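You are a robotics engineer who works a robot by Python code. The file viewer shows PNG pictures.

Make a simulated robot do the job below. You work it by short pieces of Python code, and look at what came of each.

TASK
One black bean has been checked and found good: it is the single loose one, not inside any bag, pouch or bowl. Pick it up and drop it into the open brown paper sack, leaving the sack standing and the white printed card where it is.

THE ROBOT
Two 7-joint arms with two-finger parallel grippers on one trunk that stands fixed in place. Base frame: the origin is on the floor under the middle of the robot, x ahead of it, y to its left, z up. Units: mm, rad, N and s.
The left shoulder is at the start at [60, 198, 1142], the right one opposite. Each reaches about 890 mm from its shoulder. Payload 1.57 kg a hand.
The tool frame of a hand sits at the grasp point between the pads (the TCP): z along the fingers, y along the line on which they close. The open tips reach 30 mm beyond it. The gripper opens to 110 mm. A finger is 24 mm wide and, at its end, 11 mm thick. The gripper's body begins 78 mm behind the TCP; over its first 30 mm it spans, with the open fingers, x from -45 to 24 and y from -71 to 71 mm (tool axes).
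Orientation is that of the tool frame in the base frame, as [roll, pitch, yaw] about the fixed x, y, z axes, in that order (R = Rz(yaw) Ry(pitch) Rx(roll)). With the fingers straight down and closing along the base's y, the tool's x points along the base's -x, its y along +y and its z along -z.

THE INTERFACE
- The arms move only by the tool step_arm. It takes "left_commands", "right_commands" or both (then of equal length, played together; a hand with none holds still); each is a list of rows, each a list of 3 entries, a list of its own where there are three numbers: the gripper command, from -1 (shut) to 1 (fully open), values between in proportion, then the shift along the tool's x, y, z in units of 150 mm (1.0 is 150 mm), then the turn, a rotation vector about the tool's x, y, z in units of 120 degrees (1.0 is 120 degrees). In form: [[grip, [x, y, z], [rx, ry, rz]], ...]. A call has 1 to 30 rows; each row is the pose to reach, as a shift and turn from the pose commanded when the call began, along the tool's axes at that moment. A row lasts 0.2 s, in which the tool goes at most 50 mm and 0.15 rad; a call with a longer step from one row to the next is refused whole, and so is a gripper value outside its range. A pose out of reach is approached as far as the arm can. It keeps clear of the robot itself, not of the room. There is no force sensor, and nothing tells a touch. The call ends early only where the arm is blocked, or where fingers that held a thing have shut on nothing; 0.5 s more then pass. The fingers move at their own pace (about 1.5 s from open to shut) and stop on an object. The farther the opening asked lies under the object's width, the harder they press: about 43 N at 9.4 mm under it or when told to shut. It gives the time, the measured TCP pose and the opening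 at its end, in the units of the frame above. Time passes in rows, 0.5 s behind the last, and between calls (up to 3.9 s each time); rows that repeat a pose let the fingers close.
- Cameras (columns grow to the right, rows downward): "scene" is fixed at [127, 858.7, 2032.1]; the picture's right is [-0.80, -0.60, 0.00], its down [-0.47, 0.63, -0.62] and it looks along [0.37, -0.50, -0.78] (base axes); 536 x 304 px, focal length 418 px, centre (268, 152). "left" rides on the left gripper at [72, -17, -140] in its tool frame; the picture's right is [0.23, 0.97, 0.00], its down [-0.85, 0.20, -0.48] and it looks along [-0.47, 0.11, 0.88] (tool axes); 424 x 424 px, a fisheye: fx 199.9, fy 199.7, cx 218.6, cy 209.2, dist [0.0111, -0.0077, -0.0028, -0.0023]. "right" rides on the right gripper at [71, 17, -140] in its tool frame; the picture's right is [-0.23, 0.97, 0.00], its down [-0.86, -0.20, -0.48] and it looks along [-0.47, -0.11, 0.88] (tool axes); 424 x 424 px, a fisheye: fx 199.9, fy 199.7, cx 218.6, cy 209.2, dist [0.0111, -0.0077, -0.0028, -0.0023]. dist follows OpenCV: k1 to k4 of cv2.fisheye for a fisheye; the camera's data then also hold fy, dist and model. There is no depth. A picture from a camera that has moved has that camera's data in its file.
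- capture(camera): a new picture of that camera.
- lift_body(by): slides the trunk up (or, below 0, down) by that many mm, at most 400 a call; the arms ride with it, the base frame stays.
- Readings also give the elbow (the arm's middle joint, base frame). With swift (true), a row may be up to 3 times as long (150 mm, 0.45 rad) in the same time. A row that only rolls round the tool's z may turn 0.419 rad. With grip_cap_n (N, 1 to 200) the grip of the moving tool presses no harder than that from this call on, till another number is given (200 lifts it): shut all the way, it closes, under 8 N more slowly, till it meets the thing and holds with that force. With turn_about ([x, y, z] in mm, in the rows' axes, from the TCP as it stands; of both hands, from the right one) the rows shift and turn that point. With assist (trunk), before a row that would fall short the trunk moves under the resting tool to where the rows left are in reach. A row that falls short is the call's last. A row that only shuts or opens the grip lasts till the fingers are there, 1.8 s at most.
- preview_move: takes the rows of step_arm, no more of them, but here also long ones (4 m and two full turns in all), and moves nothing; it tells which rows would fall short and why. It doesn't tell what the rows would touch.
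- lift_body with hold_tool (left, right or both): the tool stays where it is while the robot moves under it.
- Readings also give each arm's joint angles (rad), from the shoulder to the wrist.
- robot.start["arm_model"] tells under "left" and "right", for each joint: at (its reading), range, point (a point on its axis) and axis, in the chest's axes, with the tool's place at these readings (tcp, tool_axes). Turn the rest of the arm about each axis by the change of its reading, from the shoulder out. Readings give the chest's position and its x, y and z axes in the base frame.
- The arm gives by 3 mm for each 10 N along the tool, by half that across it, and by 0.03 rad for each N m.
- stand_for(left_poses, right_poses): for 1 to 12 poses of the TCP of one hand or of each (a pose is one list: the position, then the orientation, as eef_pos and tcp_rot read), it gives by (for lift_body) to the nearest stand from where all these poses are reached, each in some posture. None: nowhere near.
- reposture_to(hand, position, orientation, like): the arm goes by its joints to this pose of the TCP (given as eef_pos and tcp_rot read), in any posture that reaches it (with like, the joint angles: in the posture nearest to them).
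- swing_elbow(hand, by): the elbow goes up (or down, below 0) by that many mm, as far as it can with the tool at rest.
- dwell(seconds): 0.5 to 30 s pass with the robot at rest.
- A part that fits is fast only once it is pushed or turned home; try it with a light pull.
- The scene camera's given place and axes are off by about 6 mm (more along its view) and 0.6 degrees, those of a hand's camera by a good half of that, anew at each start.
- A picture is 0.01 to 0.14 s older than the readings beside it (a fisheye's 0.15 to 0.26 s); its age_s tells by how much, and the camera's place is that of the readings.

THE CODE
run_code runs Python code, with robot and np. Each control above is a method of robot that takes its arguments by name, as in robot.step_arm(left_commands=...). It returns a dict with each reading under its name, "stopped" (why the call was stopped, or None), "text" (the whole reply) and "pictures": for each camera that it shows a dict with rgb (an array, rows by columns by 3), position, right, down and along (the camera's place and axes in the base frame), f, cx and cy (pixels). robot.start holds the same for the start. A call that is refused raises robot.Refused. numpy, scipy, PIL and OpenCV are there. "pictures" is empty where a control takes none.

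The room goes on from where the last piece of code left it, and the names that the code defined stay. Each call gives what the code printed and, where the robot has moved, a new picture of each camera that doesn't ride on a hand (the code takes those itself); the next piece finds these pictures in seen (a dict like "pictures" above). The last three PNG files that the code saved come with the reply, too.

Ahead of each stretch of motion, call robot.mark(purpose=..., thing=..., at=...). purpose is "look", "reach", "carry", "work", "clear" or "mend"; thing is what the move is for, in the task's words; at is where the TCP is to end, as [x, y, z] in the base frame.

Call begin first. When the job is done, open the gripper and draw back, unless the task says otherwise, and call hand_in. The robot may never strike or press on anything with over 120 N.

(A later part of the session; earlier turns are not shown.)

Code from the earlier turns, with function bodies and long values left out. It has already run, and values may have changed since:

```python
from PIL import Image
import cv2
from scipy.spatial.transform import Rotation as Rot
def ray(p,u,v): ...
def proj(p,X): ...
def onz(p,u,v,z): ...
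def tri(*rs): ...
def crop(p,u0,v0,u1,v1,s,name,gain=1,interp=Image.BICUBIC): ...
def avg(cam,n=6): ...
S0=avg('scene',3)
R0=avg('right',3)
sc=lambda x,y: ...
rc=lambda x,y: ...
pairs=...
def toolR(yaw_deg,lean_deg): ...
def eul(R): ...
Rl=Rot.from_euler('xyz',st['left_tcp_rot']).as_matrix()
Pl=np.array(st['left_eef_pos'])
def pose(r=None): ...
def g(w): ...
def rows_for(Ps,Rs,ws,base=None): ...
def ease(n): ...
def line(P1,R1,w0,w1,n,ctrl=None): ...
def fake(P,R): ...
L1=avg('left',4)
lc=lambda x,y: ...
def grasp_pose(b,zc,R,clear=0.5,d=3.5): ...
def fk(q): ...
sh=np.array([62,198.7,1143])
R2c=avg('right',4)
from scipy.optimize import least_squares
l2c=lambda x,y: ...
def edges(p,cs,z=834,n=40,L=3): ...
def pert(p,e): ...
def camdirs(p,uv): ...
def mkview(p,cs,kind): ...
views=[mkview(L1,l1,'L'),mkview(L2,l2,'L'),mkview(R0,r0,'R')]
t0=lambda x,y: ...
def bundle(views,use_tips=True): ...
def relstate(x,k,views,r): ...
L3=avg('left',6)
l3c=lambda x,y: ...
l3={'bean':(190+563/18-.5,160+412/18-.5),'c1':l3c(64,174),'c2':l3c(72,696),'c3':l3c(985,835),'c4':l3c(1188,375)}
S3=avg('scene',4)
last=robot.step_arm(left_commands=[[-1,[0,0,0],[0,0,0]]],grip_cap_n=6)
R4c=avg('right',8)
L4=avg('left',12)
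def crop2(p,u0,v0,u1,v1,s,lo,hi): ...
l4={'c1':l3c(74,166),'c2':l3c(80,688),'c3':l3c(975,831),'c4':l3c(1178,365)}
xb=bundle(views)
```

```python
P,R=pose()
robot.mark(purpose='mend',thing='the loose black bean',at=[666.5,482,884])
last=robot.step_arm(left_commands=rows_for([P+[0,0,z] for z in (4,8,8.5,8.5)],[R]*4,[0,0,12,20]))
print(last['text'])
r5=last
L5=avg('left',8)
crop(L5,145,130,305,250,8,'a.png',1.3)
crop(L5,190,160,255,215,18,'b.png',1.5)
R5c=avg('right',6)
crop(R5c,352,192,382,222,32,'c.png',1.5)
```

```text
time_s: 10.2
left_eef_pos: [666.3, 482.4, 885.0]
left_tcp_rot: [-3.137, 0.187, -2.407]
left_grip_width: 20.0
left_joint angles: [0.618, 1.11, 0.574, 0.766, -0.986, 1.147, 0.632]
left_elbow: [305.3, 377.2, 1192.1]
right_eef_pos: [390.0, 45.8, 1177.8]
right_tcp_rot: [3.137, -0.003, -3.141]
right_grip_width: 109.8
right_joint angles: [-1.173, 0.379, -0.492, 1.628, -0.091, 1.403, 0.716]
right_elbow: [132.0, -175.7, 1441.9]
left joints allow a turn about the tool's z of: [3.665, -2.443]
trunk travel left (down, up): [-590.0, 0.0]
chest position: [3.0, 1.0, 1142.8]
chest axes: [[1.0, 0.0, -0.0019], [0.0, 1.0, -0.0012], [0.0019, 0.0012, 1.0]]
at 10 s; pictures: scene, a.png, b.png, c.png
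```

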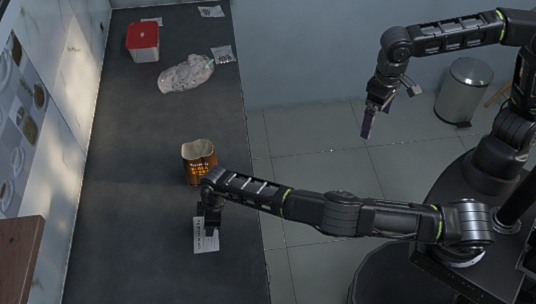

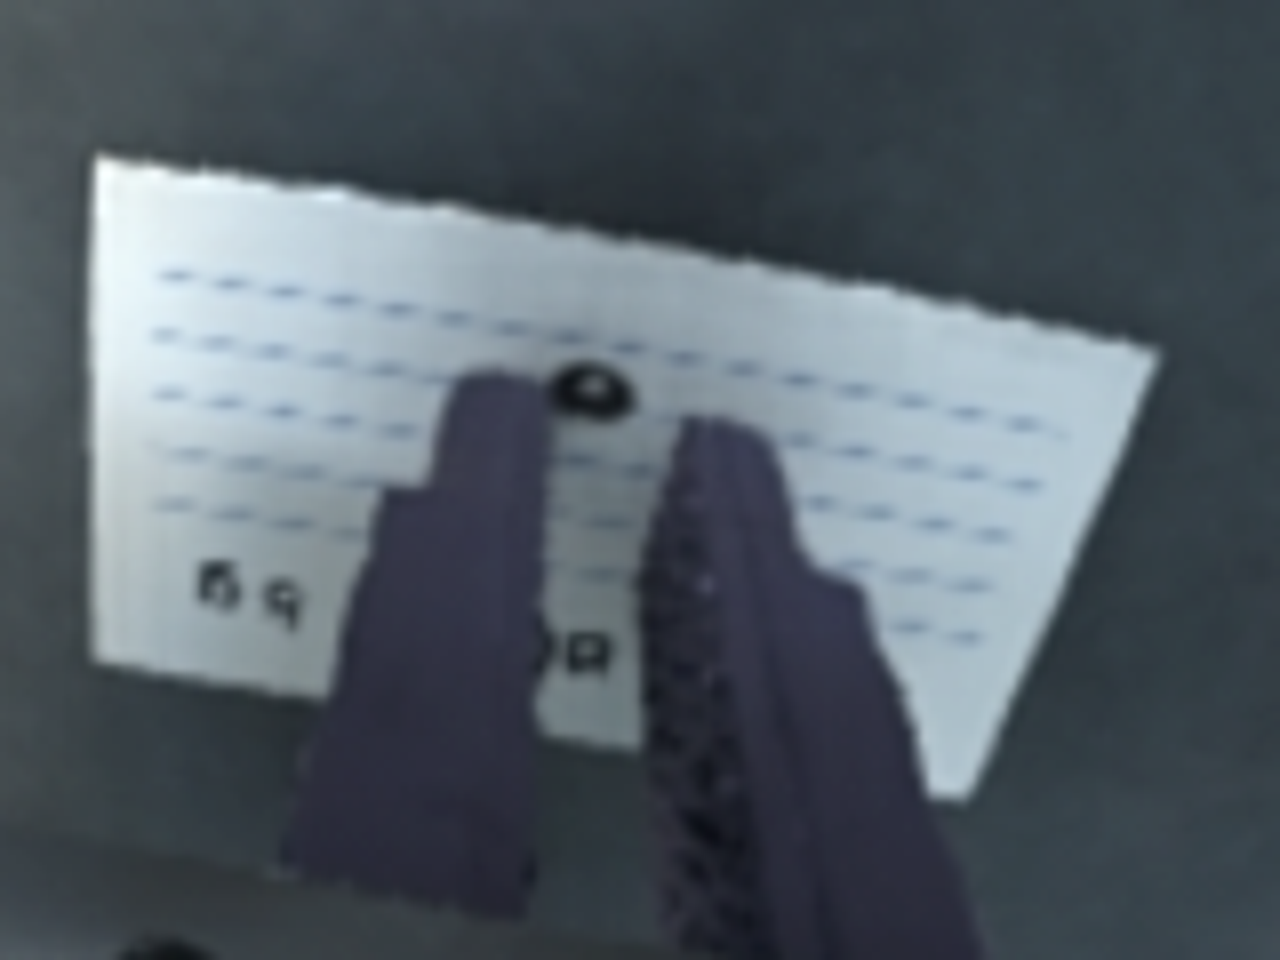

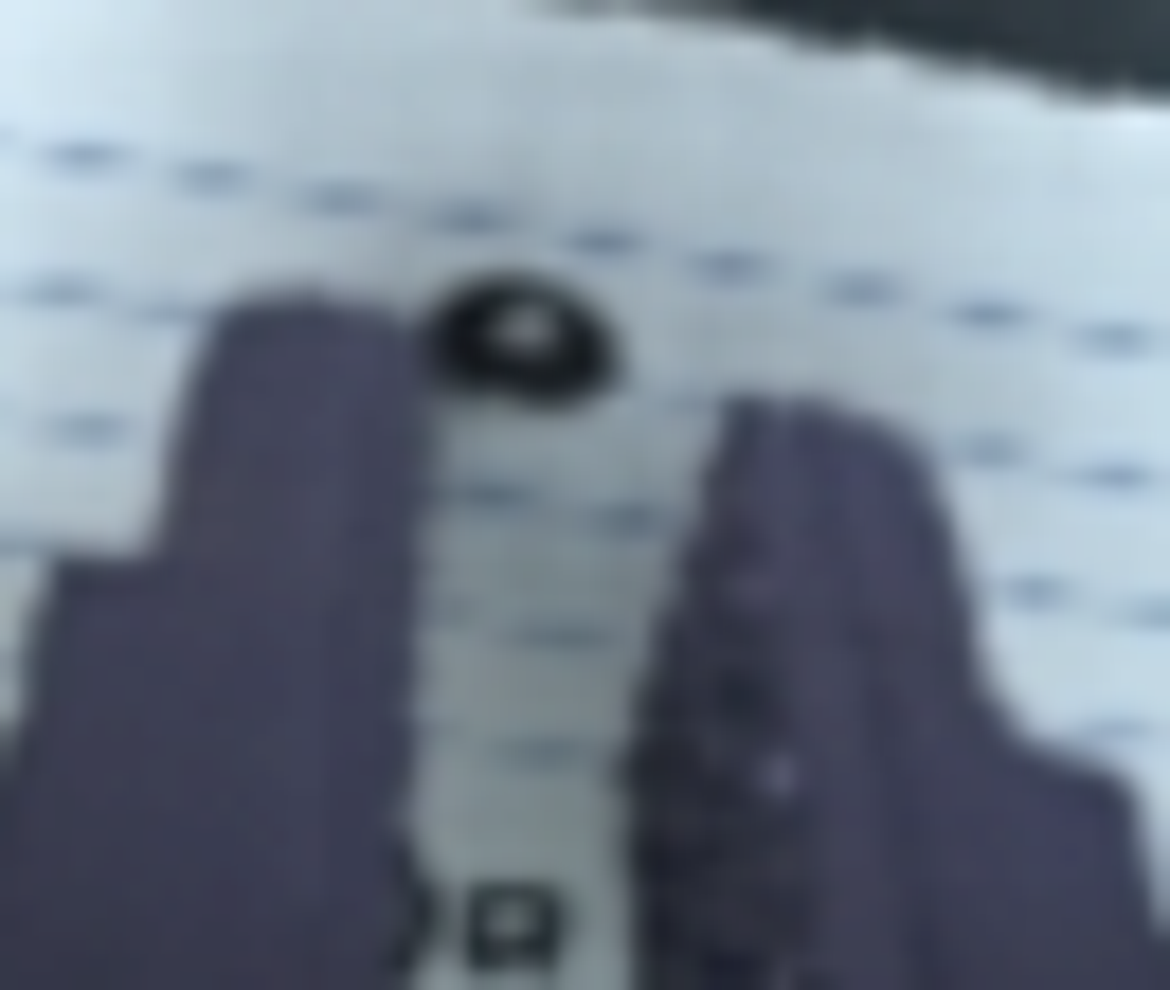

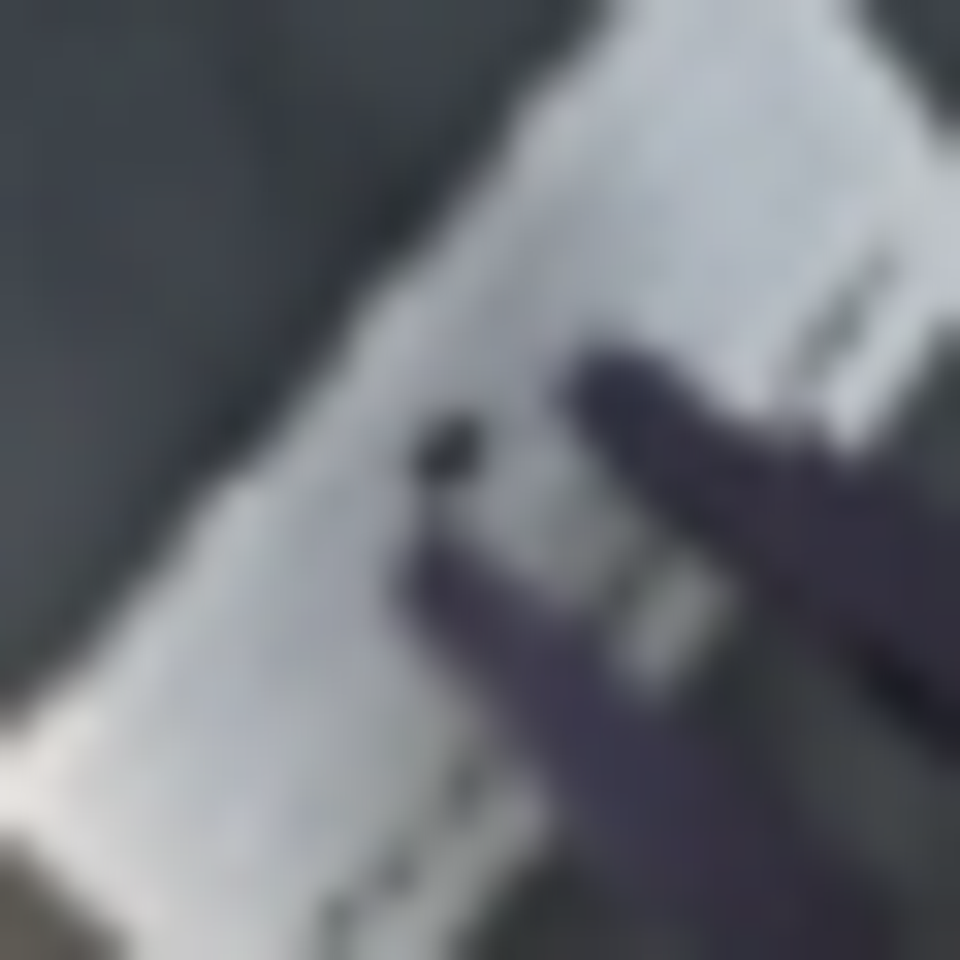

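```python
L5b=avg('left',8)
print(L5b['age_s'])
crop(L5b,190,160,255,215,18,'b.png',1.5)
l5={'c1':l3c(93,153),'c2':l3c(90,662),'c3':l3c(968,805),'c4':l3c(1166,348)}
views.append(mkview(L5,l5,'L'));views.append(mkview(L5b,l5,'L'))
xb=bundle(views)
for k in (1,3,4,5,6):
    Pe,Re=relstate(xb,k,views,None)
    print(Pe,'corner over card',[(Pe+Re@[12,y,30])[2]-xb[2] for y in (-12,12)],'bean in tool',Re.T@(np.r_[xb[7:9],xb[2]+2.7]-Pe))
q=pert(L5,xb[10:16]+xb[22+30:28+30]);b5=onz(q,190+520/18-.5,160+342/18-.5,xb[2]+2.7);print(b5,Re.T@(b5-Pe))
```

```text
0.187
x [678.469 493.47  844.351   0.782 125.862  75.303   0.349 664.596 479.495
   0.739  -2.431  -0.929   0.762  -0.      0.004   0.004]
sd [0.734 0.828 1.52  0.003 0.784 0.566 0.076 0.712 0.803 0.309 0.525 0.48
 1.265 0.002 0.003 0.003] 97.71938742019005
[667.167 482.166 895.717] corner over card [np.float64(19.71189387508184), np.float64(19.63953900551087)] bean in tool [12.547 -0.119 47.165]
[666.898 482.272 876.771] corner over card [np.float64(0.7693660316641626), np.float64(0.655139057489805)] bean in tool [ 9.033 -0.384 28.539]
[666.539 481.878 880.659] corner over card [np.float64(4.687357360786564), np.float64(4.601018248719356)] bean in tool [ 9.012 -0.346 32.519]
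[666.012 481.249 886.402] corner over card [np.float64(10.431727768694032), np.float64(10.313576244552337)] bean in tool [ 9.337 -0.162 38.29 ]
[666.014 481.251 886.4  ] corner over card [np.float64(10.428958604106015), np.float64(10.31116052825837)] bean in tool [ 9.339 -0.163 38.287]
[666.597 478.357 847.051] [ 8.629 -2.348 38.429]
at 10 s; pictures: b.png
```

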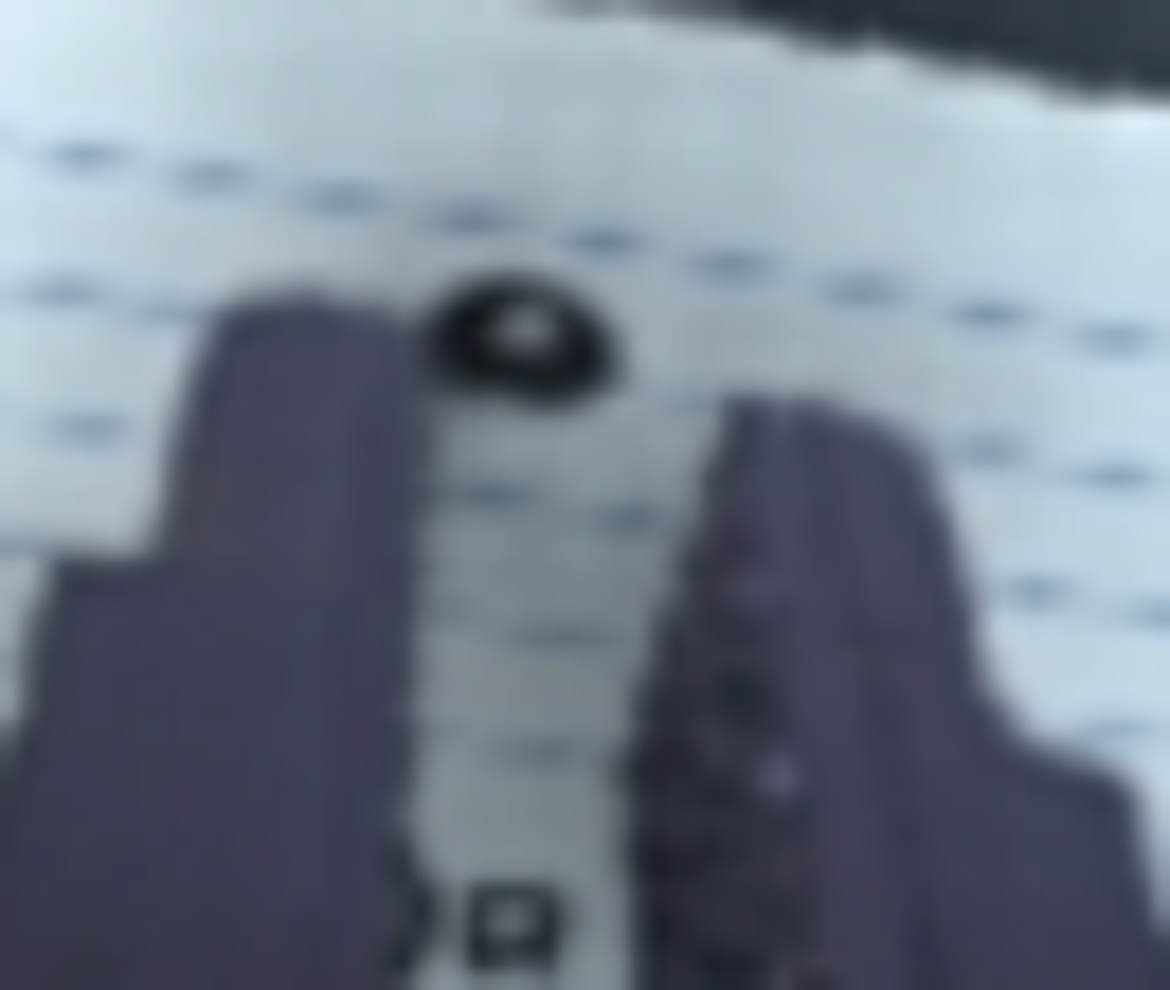

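```python
views.pop()
P,R=pose()
f=-R[:,0].copy();f[2]=0;f/=np.linalg.norm(f)
dxy=1.8*f-2.3*R[:,1];dxy[2]=0
robot.mark(purpose='mend',thing='the loose black bean',at=[float(v) for v in P+dxy+[0,0,-11.5]])
last=robot.step_arm(left_commands=rows_for([P+dxy*s+[0,0,-z] for s,z in ((.6,3),(1,7),(1,10),(1,11.3),(1,11.5))],[R]*5,[20]*5))
print(last['text'])
r6=last
L6=avg('left',8)
crop(L6,190,160,255,215,18,'b.png',1.5)
l6={k:tuple(np.array(l3[k])+(proj(L6,onz(L3,*l3[k],844))-l3[k])) for k in ('c1','c2','c3','c4')}
def edges_fix(p,cs):  return mkview(p,cs,'L')
views.append(mkview(L6,l6,'L'));print(np.bincount(views[-1]['idx']))
xb=bundle(views)
for k in (3,4,5,6):
    Pe,Re=relstate(xb,k,views,None)
    print(Pe,'corner over card',[(Pe+Re@[12,y,30])[2]-xb[2] for y in (-12,12)])
```

```text
time_s: 11.3
left_eef_pos: [667.1, 481.3, 874.1]
left_tcp_rot: [-3.138, 0.187, -2.406]
left_grip_width: 20.0
left_joint angles: [0.611, 1.141, 0.565, 0.738, -0.988, 1.136, 0.627]
left_elbow: [312.5, 375.1, 1182.8]
right_eef_pos: [389.9, 45.7, 1177.8]
right_tcp_rot: [3.137, -0.003, -3.141]
right_grip_width: 109.8
right_joint angles: [-1.173, 0.379, -0.492, 1.628, -0.091, 1.403, 0.716]
right_elbow: [132.0, -175.7, 1441.9]
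left joints allow a turn about the tool's z of: [3.665, -2.443]
trunk travel left (down, up): [-590.0, 0.0]
chest position: [2.9, 1.0, 1142.9]
chest axes: [[1.0, 0.0, -0.0018], [0.0, 1.0, -0.0012], [0.0018, 0.0012, 1.0]]
[40 14 34 40]
x [678.451 493.183 844.105   0.781 125.886  75.299   0.347 664.577 479.225
   0.733  -2.445  -0.786   0.811   0.001   0.004   0.005]
sd [0.729 0.822 1.504 0.003 0.775 0.561 0.076 0.708 0.799 0.309 0.525 0.48
 1.265 0.002 0.003 0.003] 90.44314370940687
[666.845 481.972 876.599] corner over card [np.float64(0.8488884711706532), np.float64(0.7271258494224639)]
[666.488 481.582 880.491] corner over card [np.float64(4.771256438916225), np.float64(4.677611339116993)]
[665.963 480.959 886.237] corner over card [np.float64(10.517992451300188), np.float64(10.3920952179285)]
[668.857 480.931 874.98 ] corner over card [np.float64(-0.7591651701072806), np.float64(-0.8912644218305559)]
at 11 s; pictures: scene, b.png
```

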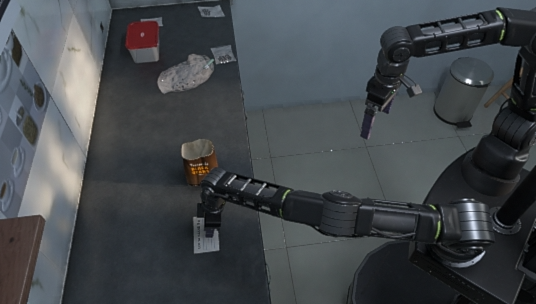

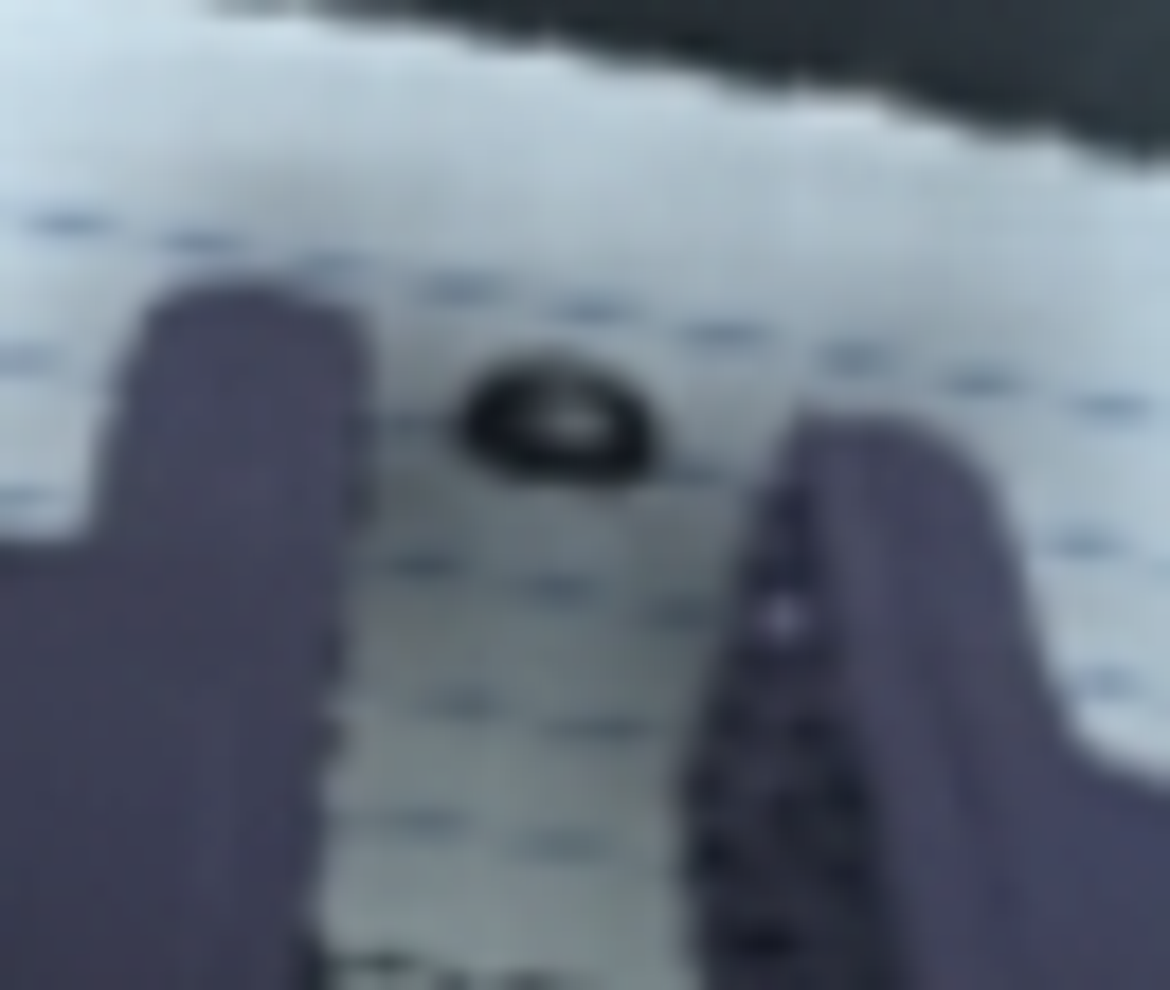

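```python
P,R=pose()
robot.mark(purpose='reach',thing='the loose black bean',at=[float(v) for v in P+[0,0,-.6]])
last=robot.step_arm(left_commands=rows_for([P+[0,0,-.6]]*4,[R]*4,[16,12.5,8.3,8.3]),grip_cap_n=5)
print(last['text'])
r7=last
L7=avg('left',8)
crop(L7,190,160,255,215,18,'b.png',1.9)
```

```text
time_s: 13.2
left_eef_pos: [669.7, 482.4, 873.6]
left_tcp_rot: [-3.138, 0.189, -2.406]
left_grip_width: 9.6
left_joint angles: [0.607, 1.143, 0.564, 0.733, -0.988, 1.134, 0.627]
left_elbow: [313.0, 374.8, 1185.2]
right_eef_pos: [389.9, 45.7, 1177.8]
right_tcp_rot: [3.137, -0.003, -3.141]
right_grip_width: 109.8
right_joint angles: [-1.171, 0.379, -0.49, 1.627, -0.091, 1.403, 0.716]
right_elbow: [134.0, -172.3, 1442.2]
left joints allow a turn about the tool's z of: [3.665, -2.443]
trunk travel left (down, up): [-590.0, 0.0]
chest position: [2.6, 0.7, 1142.8]
chest axes: [[1.0, -0.0001, -0.0015], [0.0001, 1.0, -0.001], [0.0015, 0.001, 1.0]]
at 13 s; pictures: scene, b.png
```

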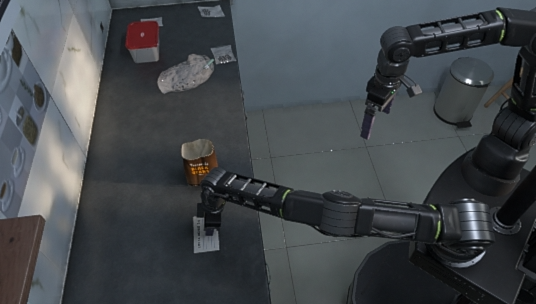

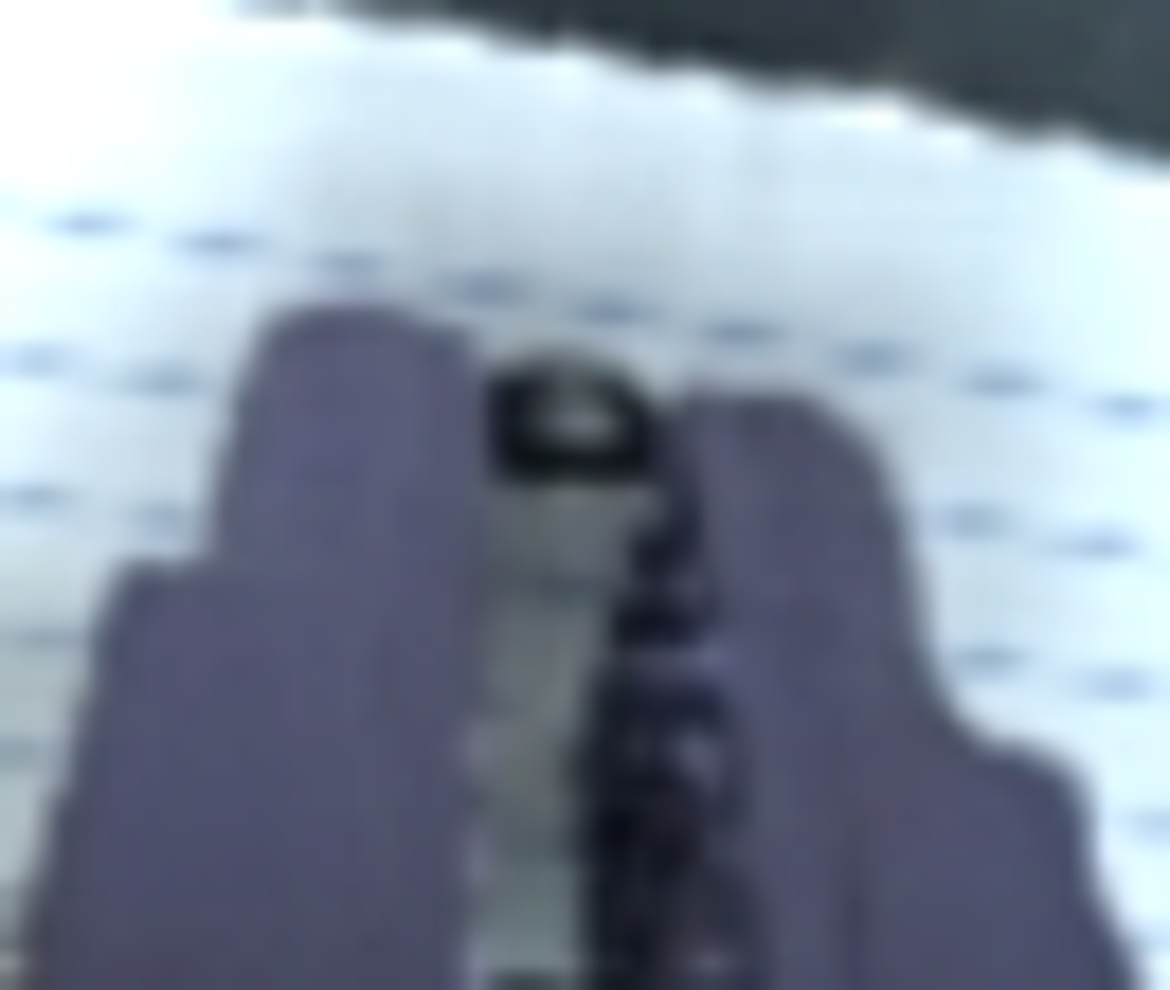

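```python
cx,cy,cz,a,w,h=xb[:6]
ex=np.array([np.cos(a),np.sin(a),0]);ey=np.array([-np.sin(a),np.cos(a),0]);c=np.array([cx,cy,cz])
C=[c-ex*h/2-ey*w/2,c+ex*h/2-ey*w/2,c+ex*h/2+ey*w/2,c-ex*h/2+ey*w/2]
obs=[(C[i],sc(*pairs['c%d'%(i+1)][0]),.5) for i in range(4)]
obs.append((Pl+Rl@[0,63,29],(320+178/12-.5,170+880/12-.5),1.0))
def rs(e):
    q=pert(S0,e);return np.r_[np.concatenate([(proj(q,X)-uv)/s for X,uv,s in obs]),e/[6,6,10,.01,.01,.01]]
s=least_squares(rs,np.zeros(6),x_scale='jac');print(s.x,s.fun)
Sq=pert(S0,s.x);L1q=pert(L1,xb[10:16]+xb[22:28])
lq=lambda x,y:(30+x/9-.5,135+y/9-.5)
for n,a_,b_ in [('crease',(245,215),(440,768)),('notch',(178,92),(262,858)),('NEW',(351,357),(660,283))]:
    print(n,*tri(ray(Sq,*sc(*a_)),ray(L1q,*lq(*b_))))
rimS=[(100,215),(130,235),(190,236),(245,215),(300,208),(340,180),(352,135),(335,92),(290,73),(235,72),(178,92),(125,100),(95,120),(88,170)]
rimL=[(540,885),(500,820),(440,768),(390,715),(330,645),(260,595),(195,542),(140,558),(108,615),(122,700),(165,790),(262,858),(320,935),(390,975),(435,1015)]
import matplotlib;matplotlib.use('Agg')
```

```text
[-4.236 -3.898 11.317 -0.004 -0.017 -0.001] [-0.512  1.261  1.272  1.059  0.205 -1.196 -1.486 -0.629  0.571 -0.788
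 -0.706 -0.65   1.132 -0.407 -1.722 -0.056]
crease [804.722 352.634 992.013] [np.float64(0.2252560209479751), np.float64(0.22525602094787464)]
notch [867.937 325.174 993.819] [np.float64(1.5702702980182834), np.float64(1.570270298018356)]
NEW [780.55  333.819 896.267] [np.float64(0.49256595913547707), np.float64(0.4925659591357766)]
Traceback (most recent call last):
  File "code20", line 16, in <module>
    import matplotlib;matplotlib.use('Agg')
    ^^^^^^^^^^^^^^^^^
ModuleNotFoundError: No module named 'matplotlib'
at 13 s; pictures: none, as the robot has not moved
```

```python
ims=[]
for z in (985,995,1005,1015):
    im=np.full((400,400,3),255,np.uint8)
    A=np.array([onz(Sq,*sc(*m),z)[:2] for m in rimS]);B=np.array([onz(L1q,*lq(*m),z)[:2] for m in rimL])
    tf=lambda Q:((Q-[825,335])*[2.5,-2.5]+200).astype(np.int32)
    cv2.polylines(im,[tf(A)],True,(255,0,0),1);cv2.polylines(im,[tf(B)],False,(0,0,255),1)
    cv2.putText(im,str(z),(5,20),0,.6,(0,0,0));cv2.circle(im,(200,200),3,(0,0,0))
    print(z,cv2.minAreaRect(A.astype(np.float32)));ims.append(im)
Image.fromarray(np.hstack(ims)).save('a.png')
```

```text
985 ((839.799072265625, 331.1753234863281), (104.333740234375, 77.668701171875), 55.82024383544922)
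995 ((833.0405883789062, 336.1908264160156), (103.33120727539062, 76.92239379882812), 55.82027816772461)
1005 ((826.2820434570312, 341.20635986328125), (102.32865905761719, 76.17607879638672), 55.820289611816406)
1015 ((819.5233764648438, 346.2218933105469), (101.32613372802734, 75.42977142333984), 55.82025909423828)
at 13 s; pictures: a.png
```

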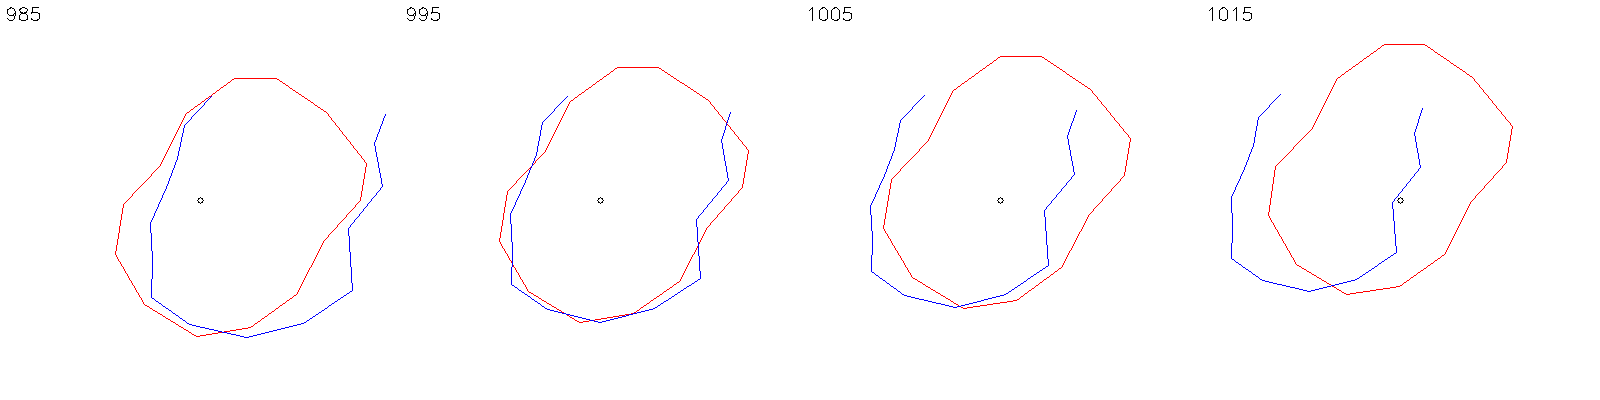

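```python
P,R=pose()
Rd=toolR(22,42);bt=np.array([8.5,0,27.5]);Pd=np.array([834,336,990.])-Rd@bt
robot.mark(purpose='carry',thing='the loose black bean',at=[float(v) for v in Pd])
last=robot.step_arm(left_commands=rows_for([P+[0,0,z] for z in (5,15,25)],[R]*3,[8.3]*3))
print(last['text'])
L8=avg('left',3)
crop(L8,190,160,255,215,18,'b.png',1.7)
Ph=np.array([828,337,1022.])-Rd@bt
P,R=pose()
carry=line(Ph,Rd,8.3,8.3,14,ctrl=[P+[0,0,130],(740,410,1085)])
print(robot.preview_move(left_commands=carry)['text'])
for r in carry:
    Q=P+R@np.array(r[1])*150;RR=R@Rot.from_rotvec(np.array(r[2])*np.radians(120)).as_matrix()
    print((Q+RR@[12,0,30]).round(),np.linalg.norm(Q-243*RR[:,2]-sh).round())
```

```text
time_s: 14.3
left_eef_pos: [669.0, 481.6, 899.2]
left_tcp_rot: [-3.138, 0.189, -2.406]
left_grip_width: 9.6
left_joint angles: [0.599, 1.1, 0.565, 0.745, -0.97, 1.168, 0.625]
left_elbow: [310.3, 375.1, 1196.9]
right_eef_pos: [390.0, 45.8, 1177.8]
right_tcp_rot: [3.137, -0.003, -3.141]
right_grip_width: 109.8
right_joint angles: [-1.173, 0.379, -0.49, 1.628, -0.091, 1.403, 0.716]
right_elbow: [130.7, -175.7, 1440.6]
left joints allow a turn about the tool's z of: [3.665, -2.443]
trunk travel left (down, up): [-590.0, 0.0]
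chest position: [3.0, 1.0, 1142.8]
chest axes: [[1.0, 0.0, -0.0019], [0.0, 1.0, -0.0013], [0.0019, 0.0013, 1.0]]
every row is in reach
[665. 478. 873.] 624.0
[666. 477. 888.] 619.0
[669. 476. 910.] 613.0
[675. 472. 935.] 607.0
[685. 464. 961.] 602.0
[699. 452. 985.] 599.0
[ 717.  437. 1004.] 598.0
[ 737.  419. 1018.] 598.0
[ 759.  399. 1026.] 601.0
[ 780.  380. 1028.] 604.0
[ 798.  363. 1026.] 607.0
[ 814.  349. 1023.] 611.0
[ 824.  340. 1019.] 613.0
[ 827.  337. 1018.] 614.0
at 14 s; pictures: scene, b.png
```

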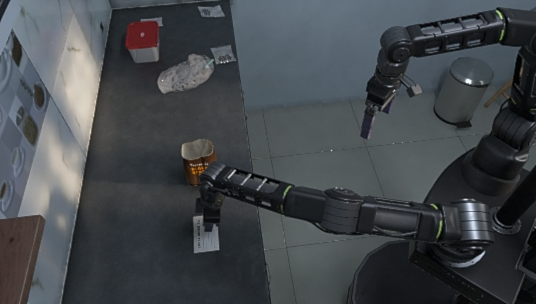

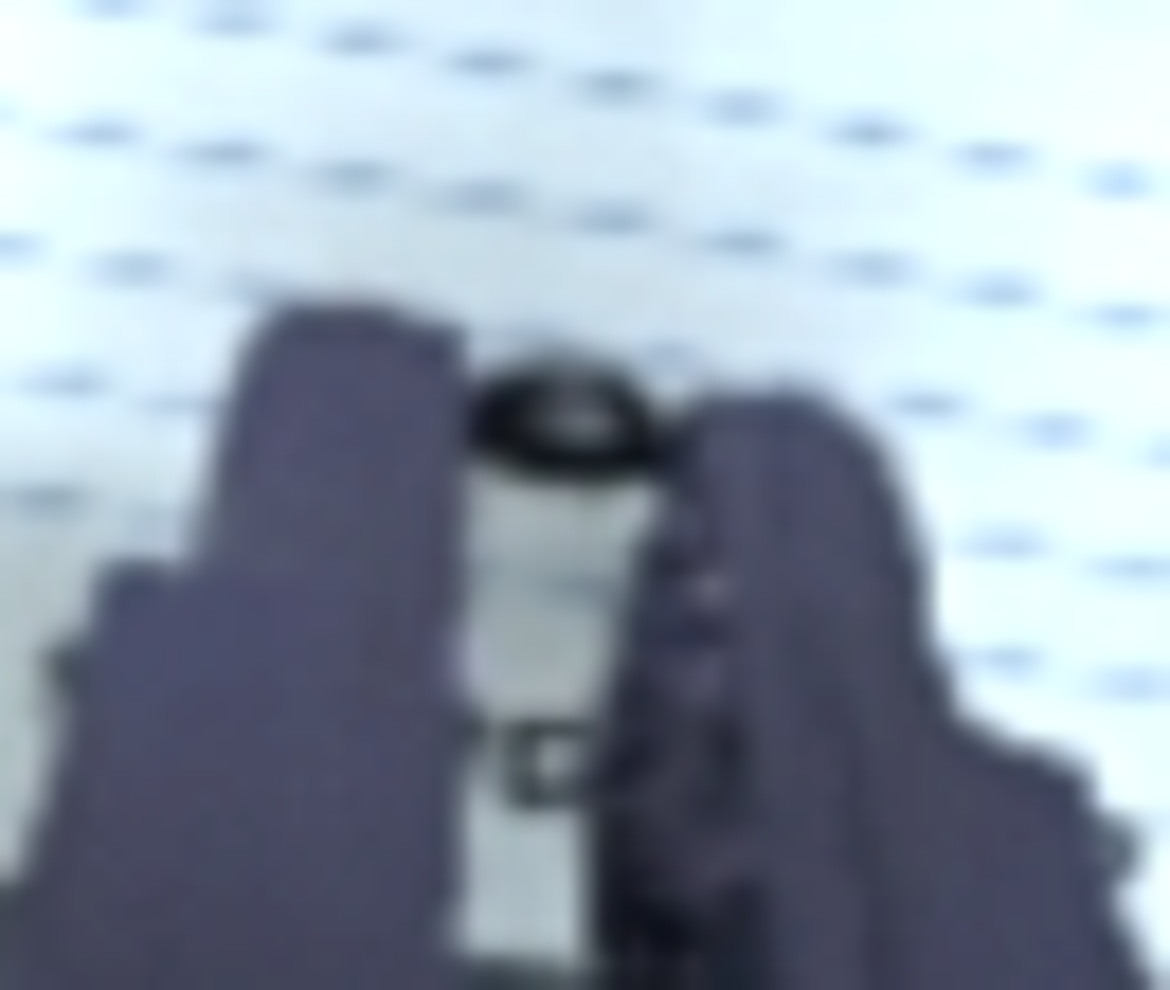

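```python
last=robot.step_arm(left_commands=carry)
print(last['text'])
L9=avg('left',3)
Image.fromarray(L9['rgb']).resize((1272,1272),Image.BICUBIC).save('a.png')
q=pert(L9,xb[10:16])
im=np.array(Image.fromarray(L9['rgb'][100:260,140:300]).resize((1120,1120),Image.BICUBIC))
for m in rimS:
    u=(proj(q,onz(Sq,*sc(*m),993))+.5-[140,100])*7;cv2.circle(im,tuple(int(v) for v in u),4,(255,0,0),-1)
for z in (993,900):
    u=(proj(q,[834,336,z])+.5-[140,100])*7;cv2.circle(im,tuple(int(v) for v in u),4,(0,255,0),-1)
Image.fromarray(im).save('b.png')
S9=avg('scene',2);crop(S9,160,90,270,265,6,'c.png',1.3)
```

```text
time_s: 17.5
left_eef_pos: [817.0, 331.7, 1044.9]
left_tcp_rot: [3.141, 0.732, -2.766]
left_grip_width: 9.6
left_joint angles: [0.297, 1.004, 0.553, 0.862, -1.316, 0.838, 0.78]
left_elbow: [331.0, 303.7, 1252.1]
right_eef_pos: [389.8, 45.7, 1177.9]
right_tcp_rot: [3.137, -0.003, -3.141]
right_grip_width: 109.8
right_joint angles: [-1.173, 0.379, -0.49, 1.628, -0.091, 1.403, 0.717]
right_elbow: [132.2, -175.9, 1443.5]
left joints allow a turn about the tool's z of: [3.665, -2.269]
trunk travel left (down, up): [-590.0, 0.0]
chest position: [3.0, 0.6, 1143.1]
chest axes: [[1.0, 0.0, -0.002], [0.0, 1.0, -0.0009], [0.002, 0.0009, 1.0]]
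at 17 s; pictures: scene, a.png, b.png, c.png
```

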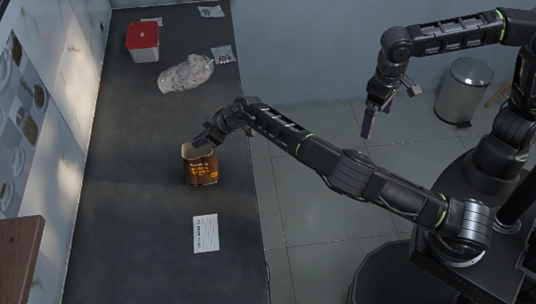

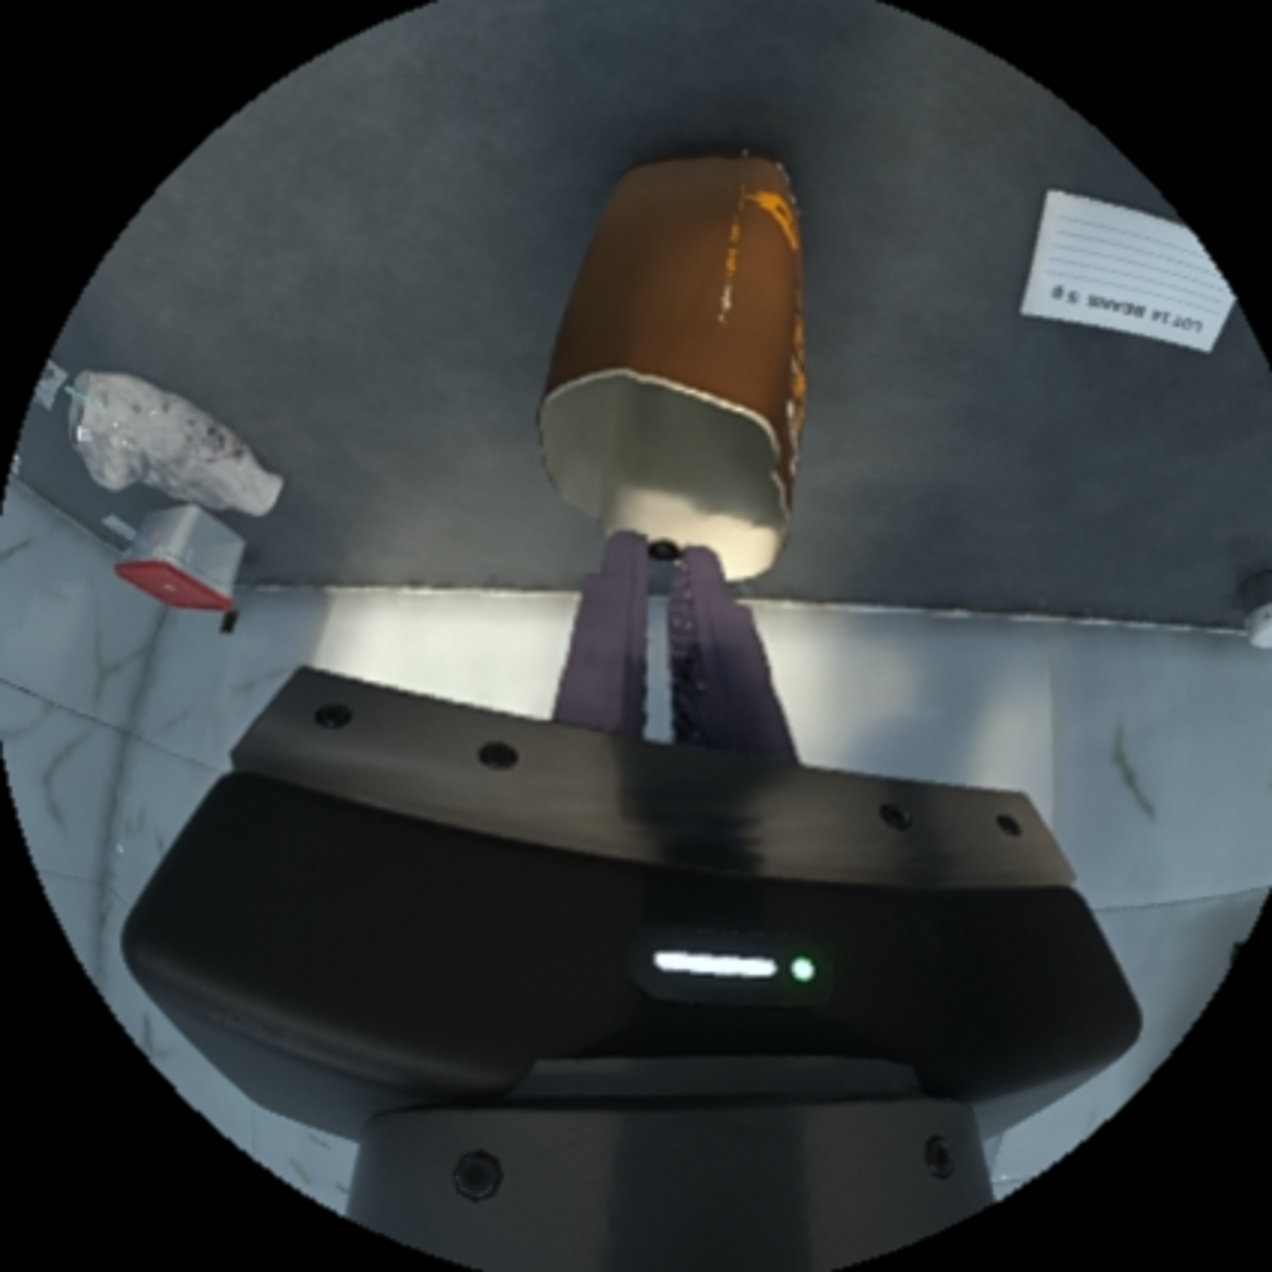

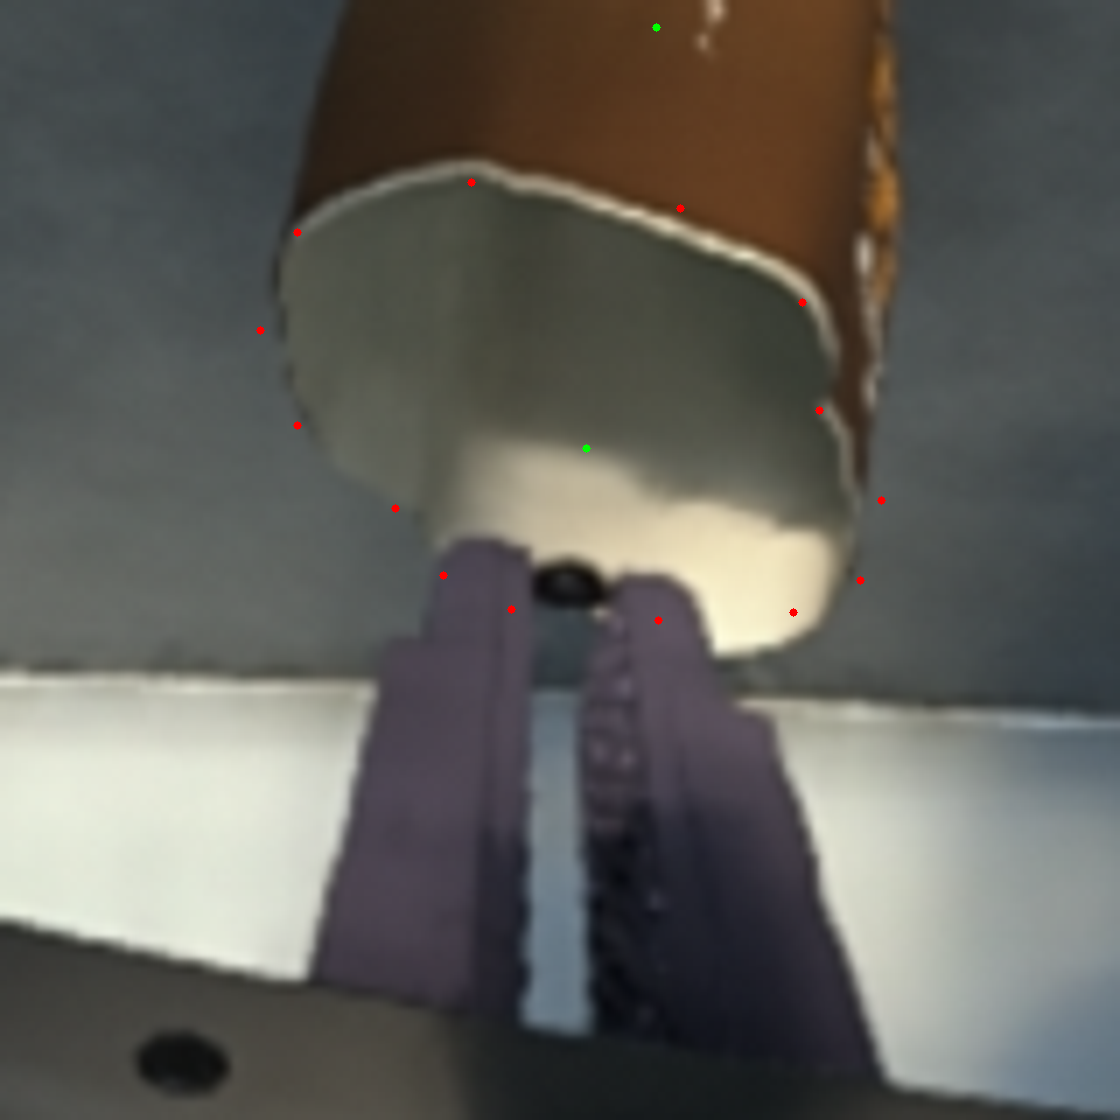

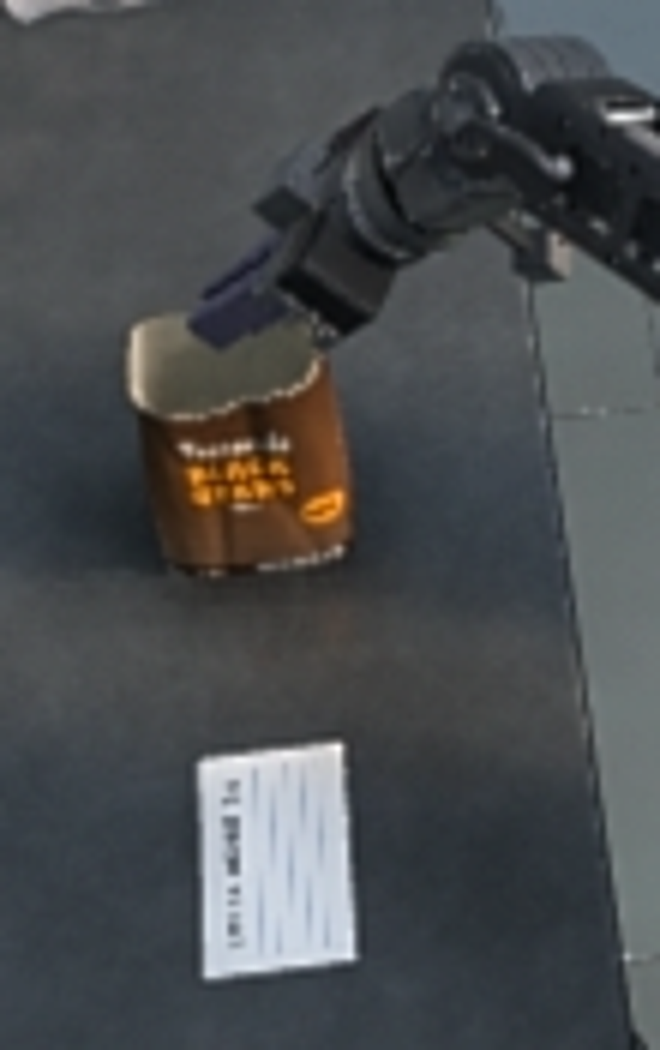

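```python
P,R=pose()
Pd=np.array([834,336,987.])-R@bt
robot.mark(purpose='carry',thing='the loose black bean',at=[float(v) for v in Pd])
last=robot.step_arm(left_commands=line(Pd,R,8.3,8.3,4))
print(last['left_eef_pos'],last['left_grip_width'],last['stopped'])
L10=avg('left',1);crop(L10,140,100,300,260,6,'a.png',1.2)
if last['stopped'] is None and last['left_grip_width']>9.2:
    robot.mark(purpose='clear',thing='the loose black bean',at=[float(v) for v in Pd])
    last=robot.step_arm(left_commands=[[g(24),[0,0,0],[0,0,0]]])
    print(last['text'])
    L11=avg('left',2);crop(L11,140,100,300,260,6,'b.png',1.2)
    Image.fromarray(L11['rgb']).resize((1272,1272),Image.BICUBIC).save('c.png')
```

```text
[822.6, 330.7, 1015.0] 9.6 None
time_s: 19.3
left_eef_pos: [823.0, 330.9, 1014.7]
left_tcp_rot: [-3.142, 0.73, -2.764]
left_grip_width: 23.5
left_joint angles: [0.297, 1.058, 0.524, 0.84, -1.328, 0.794, 0.799]
left_elbow: [336.5, 299.7, 1237.6]
right_eef_pos: [390.0, 45.6, 1177.8]
right_tcp_rot: [3.137, -0.003, -3.141]
right_grip_width: 109.8
right_joint angles: [-1.173, 0.379, -0.49, 1.628, -0.091, 1.403, 0.717]
right_elbow: [132.2, -175.9, 1443.5]
left joints allow a turn about the tool's z of: [3.665, -2.269]
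trunk travel left (down, up): [-590.0, 0.0]
chest position: [3.1, 0.5, 1143.1]
chest axes: [[1.0, 0.0, -0.0021], [0.0, 1.0, -0.0008], [0.0021, 0.0008, 1.0]]
at 19 s; pictures: scene, a.png, b.png, c.png
```

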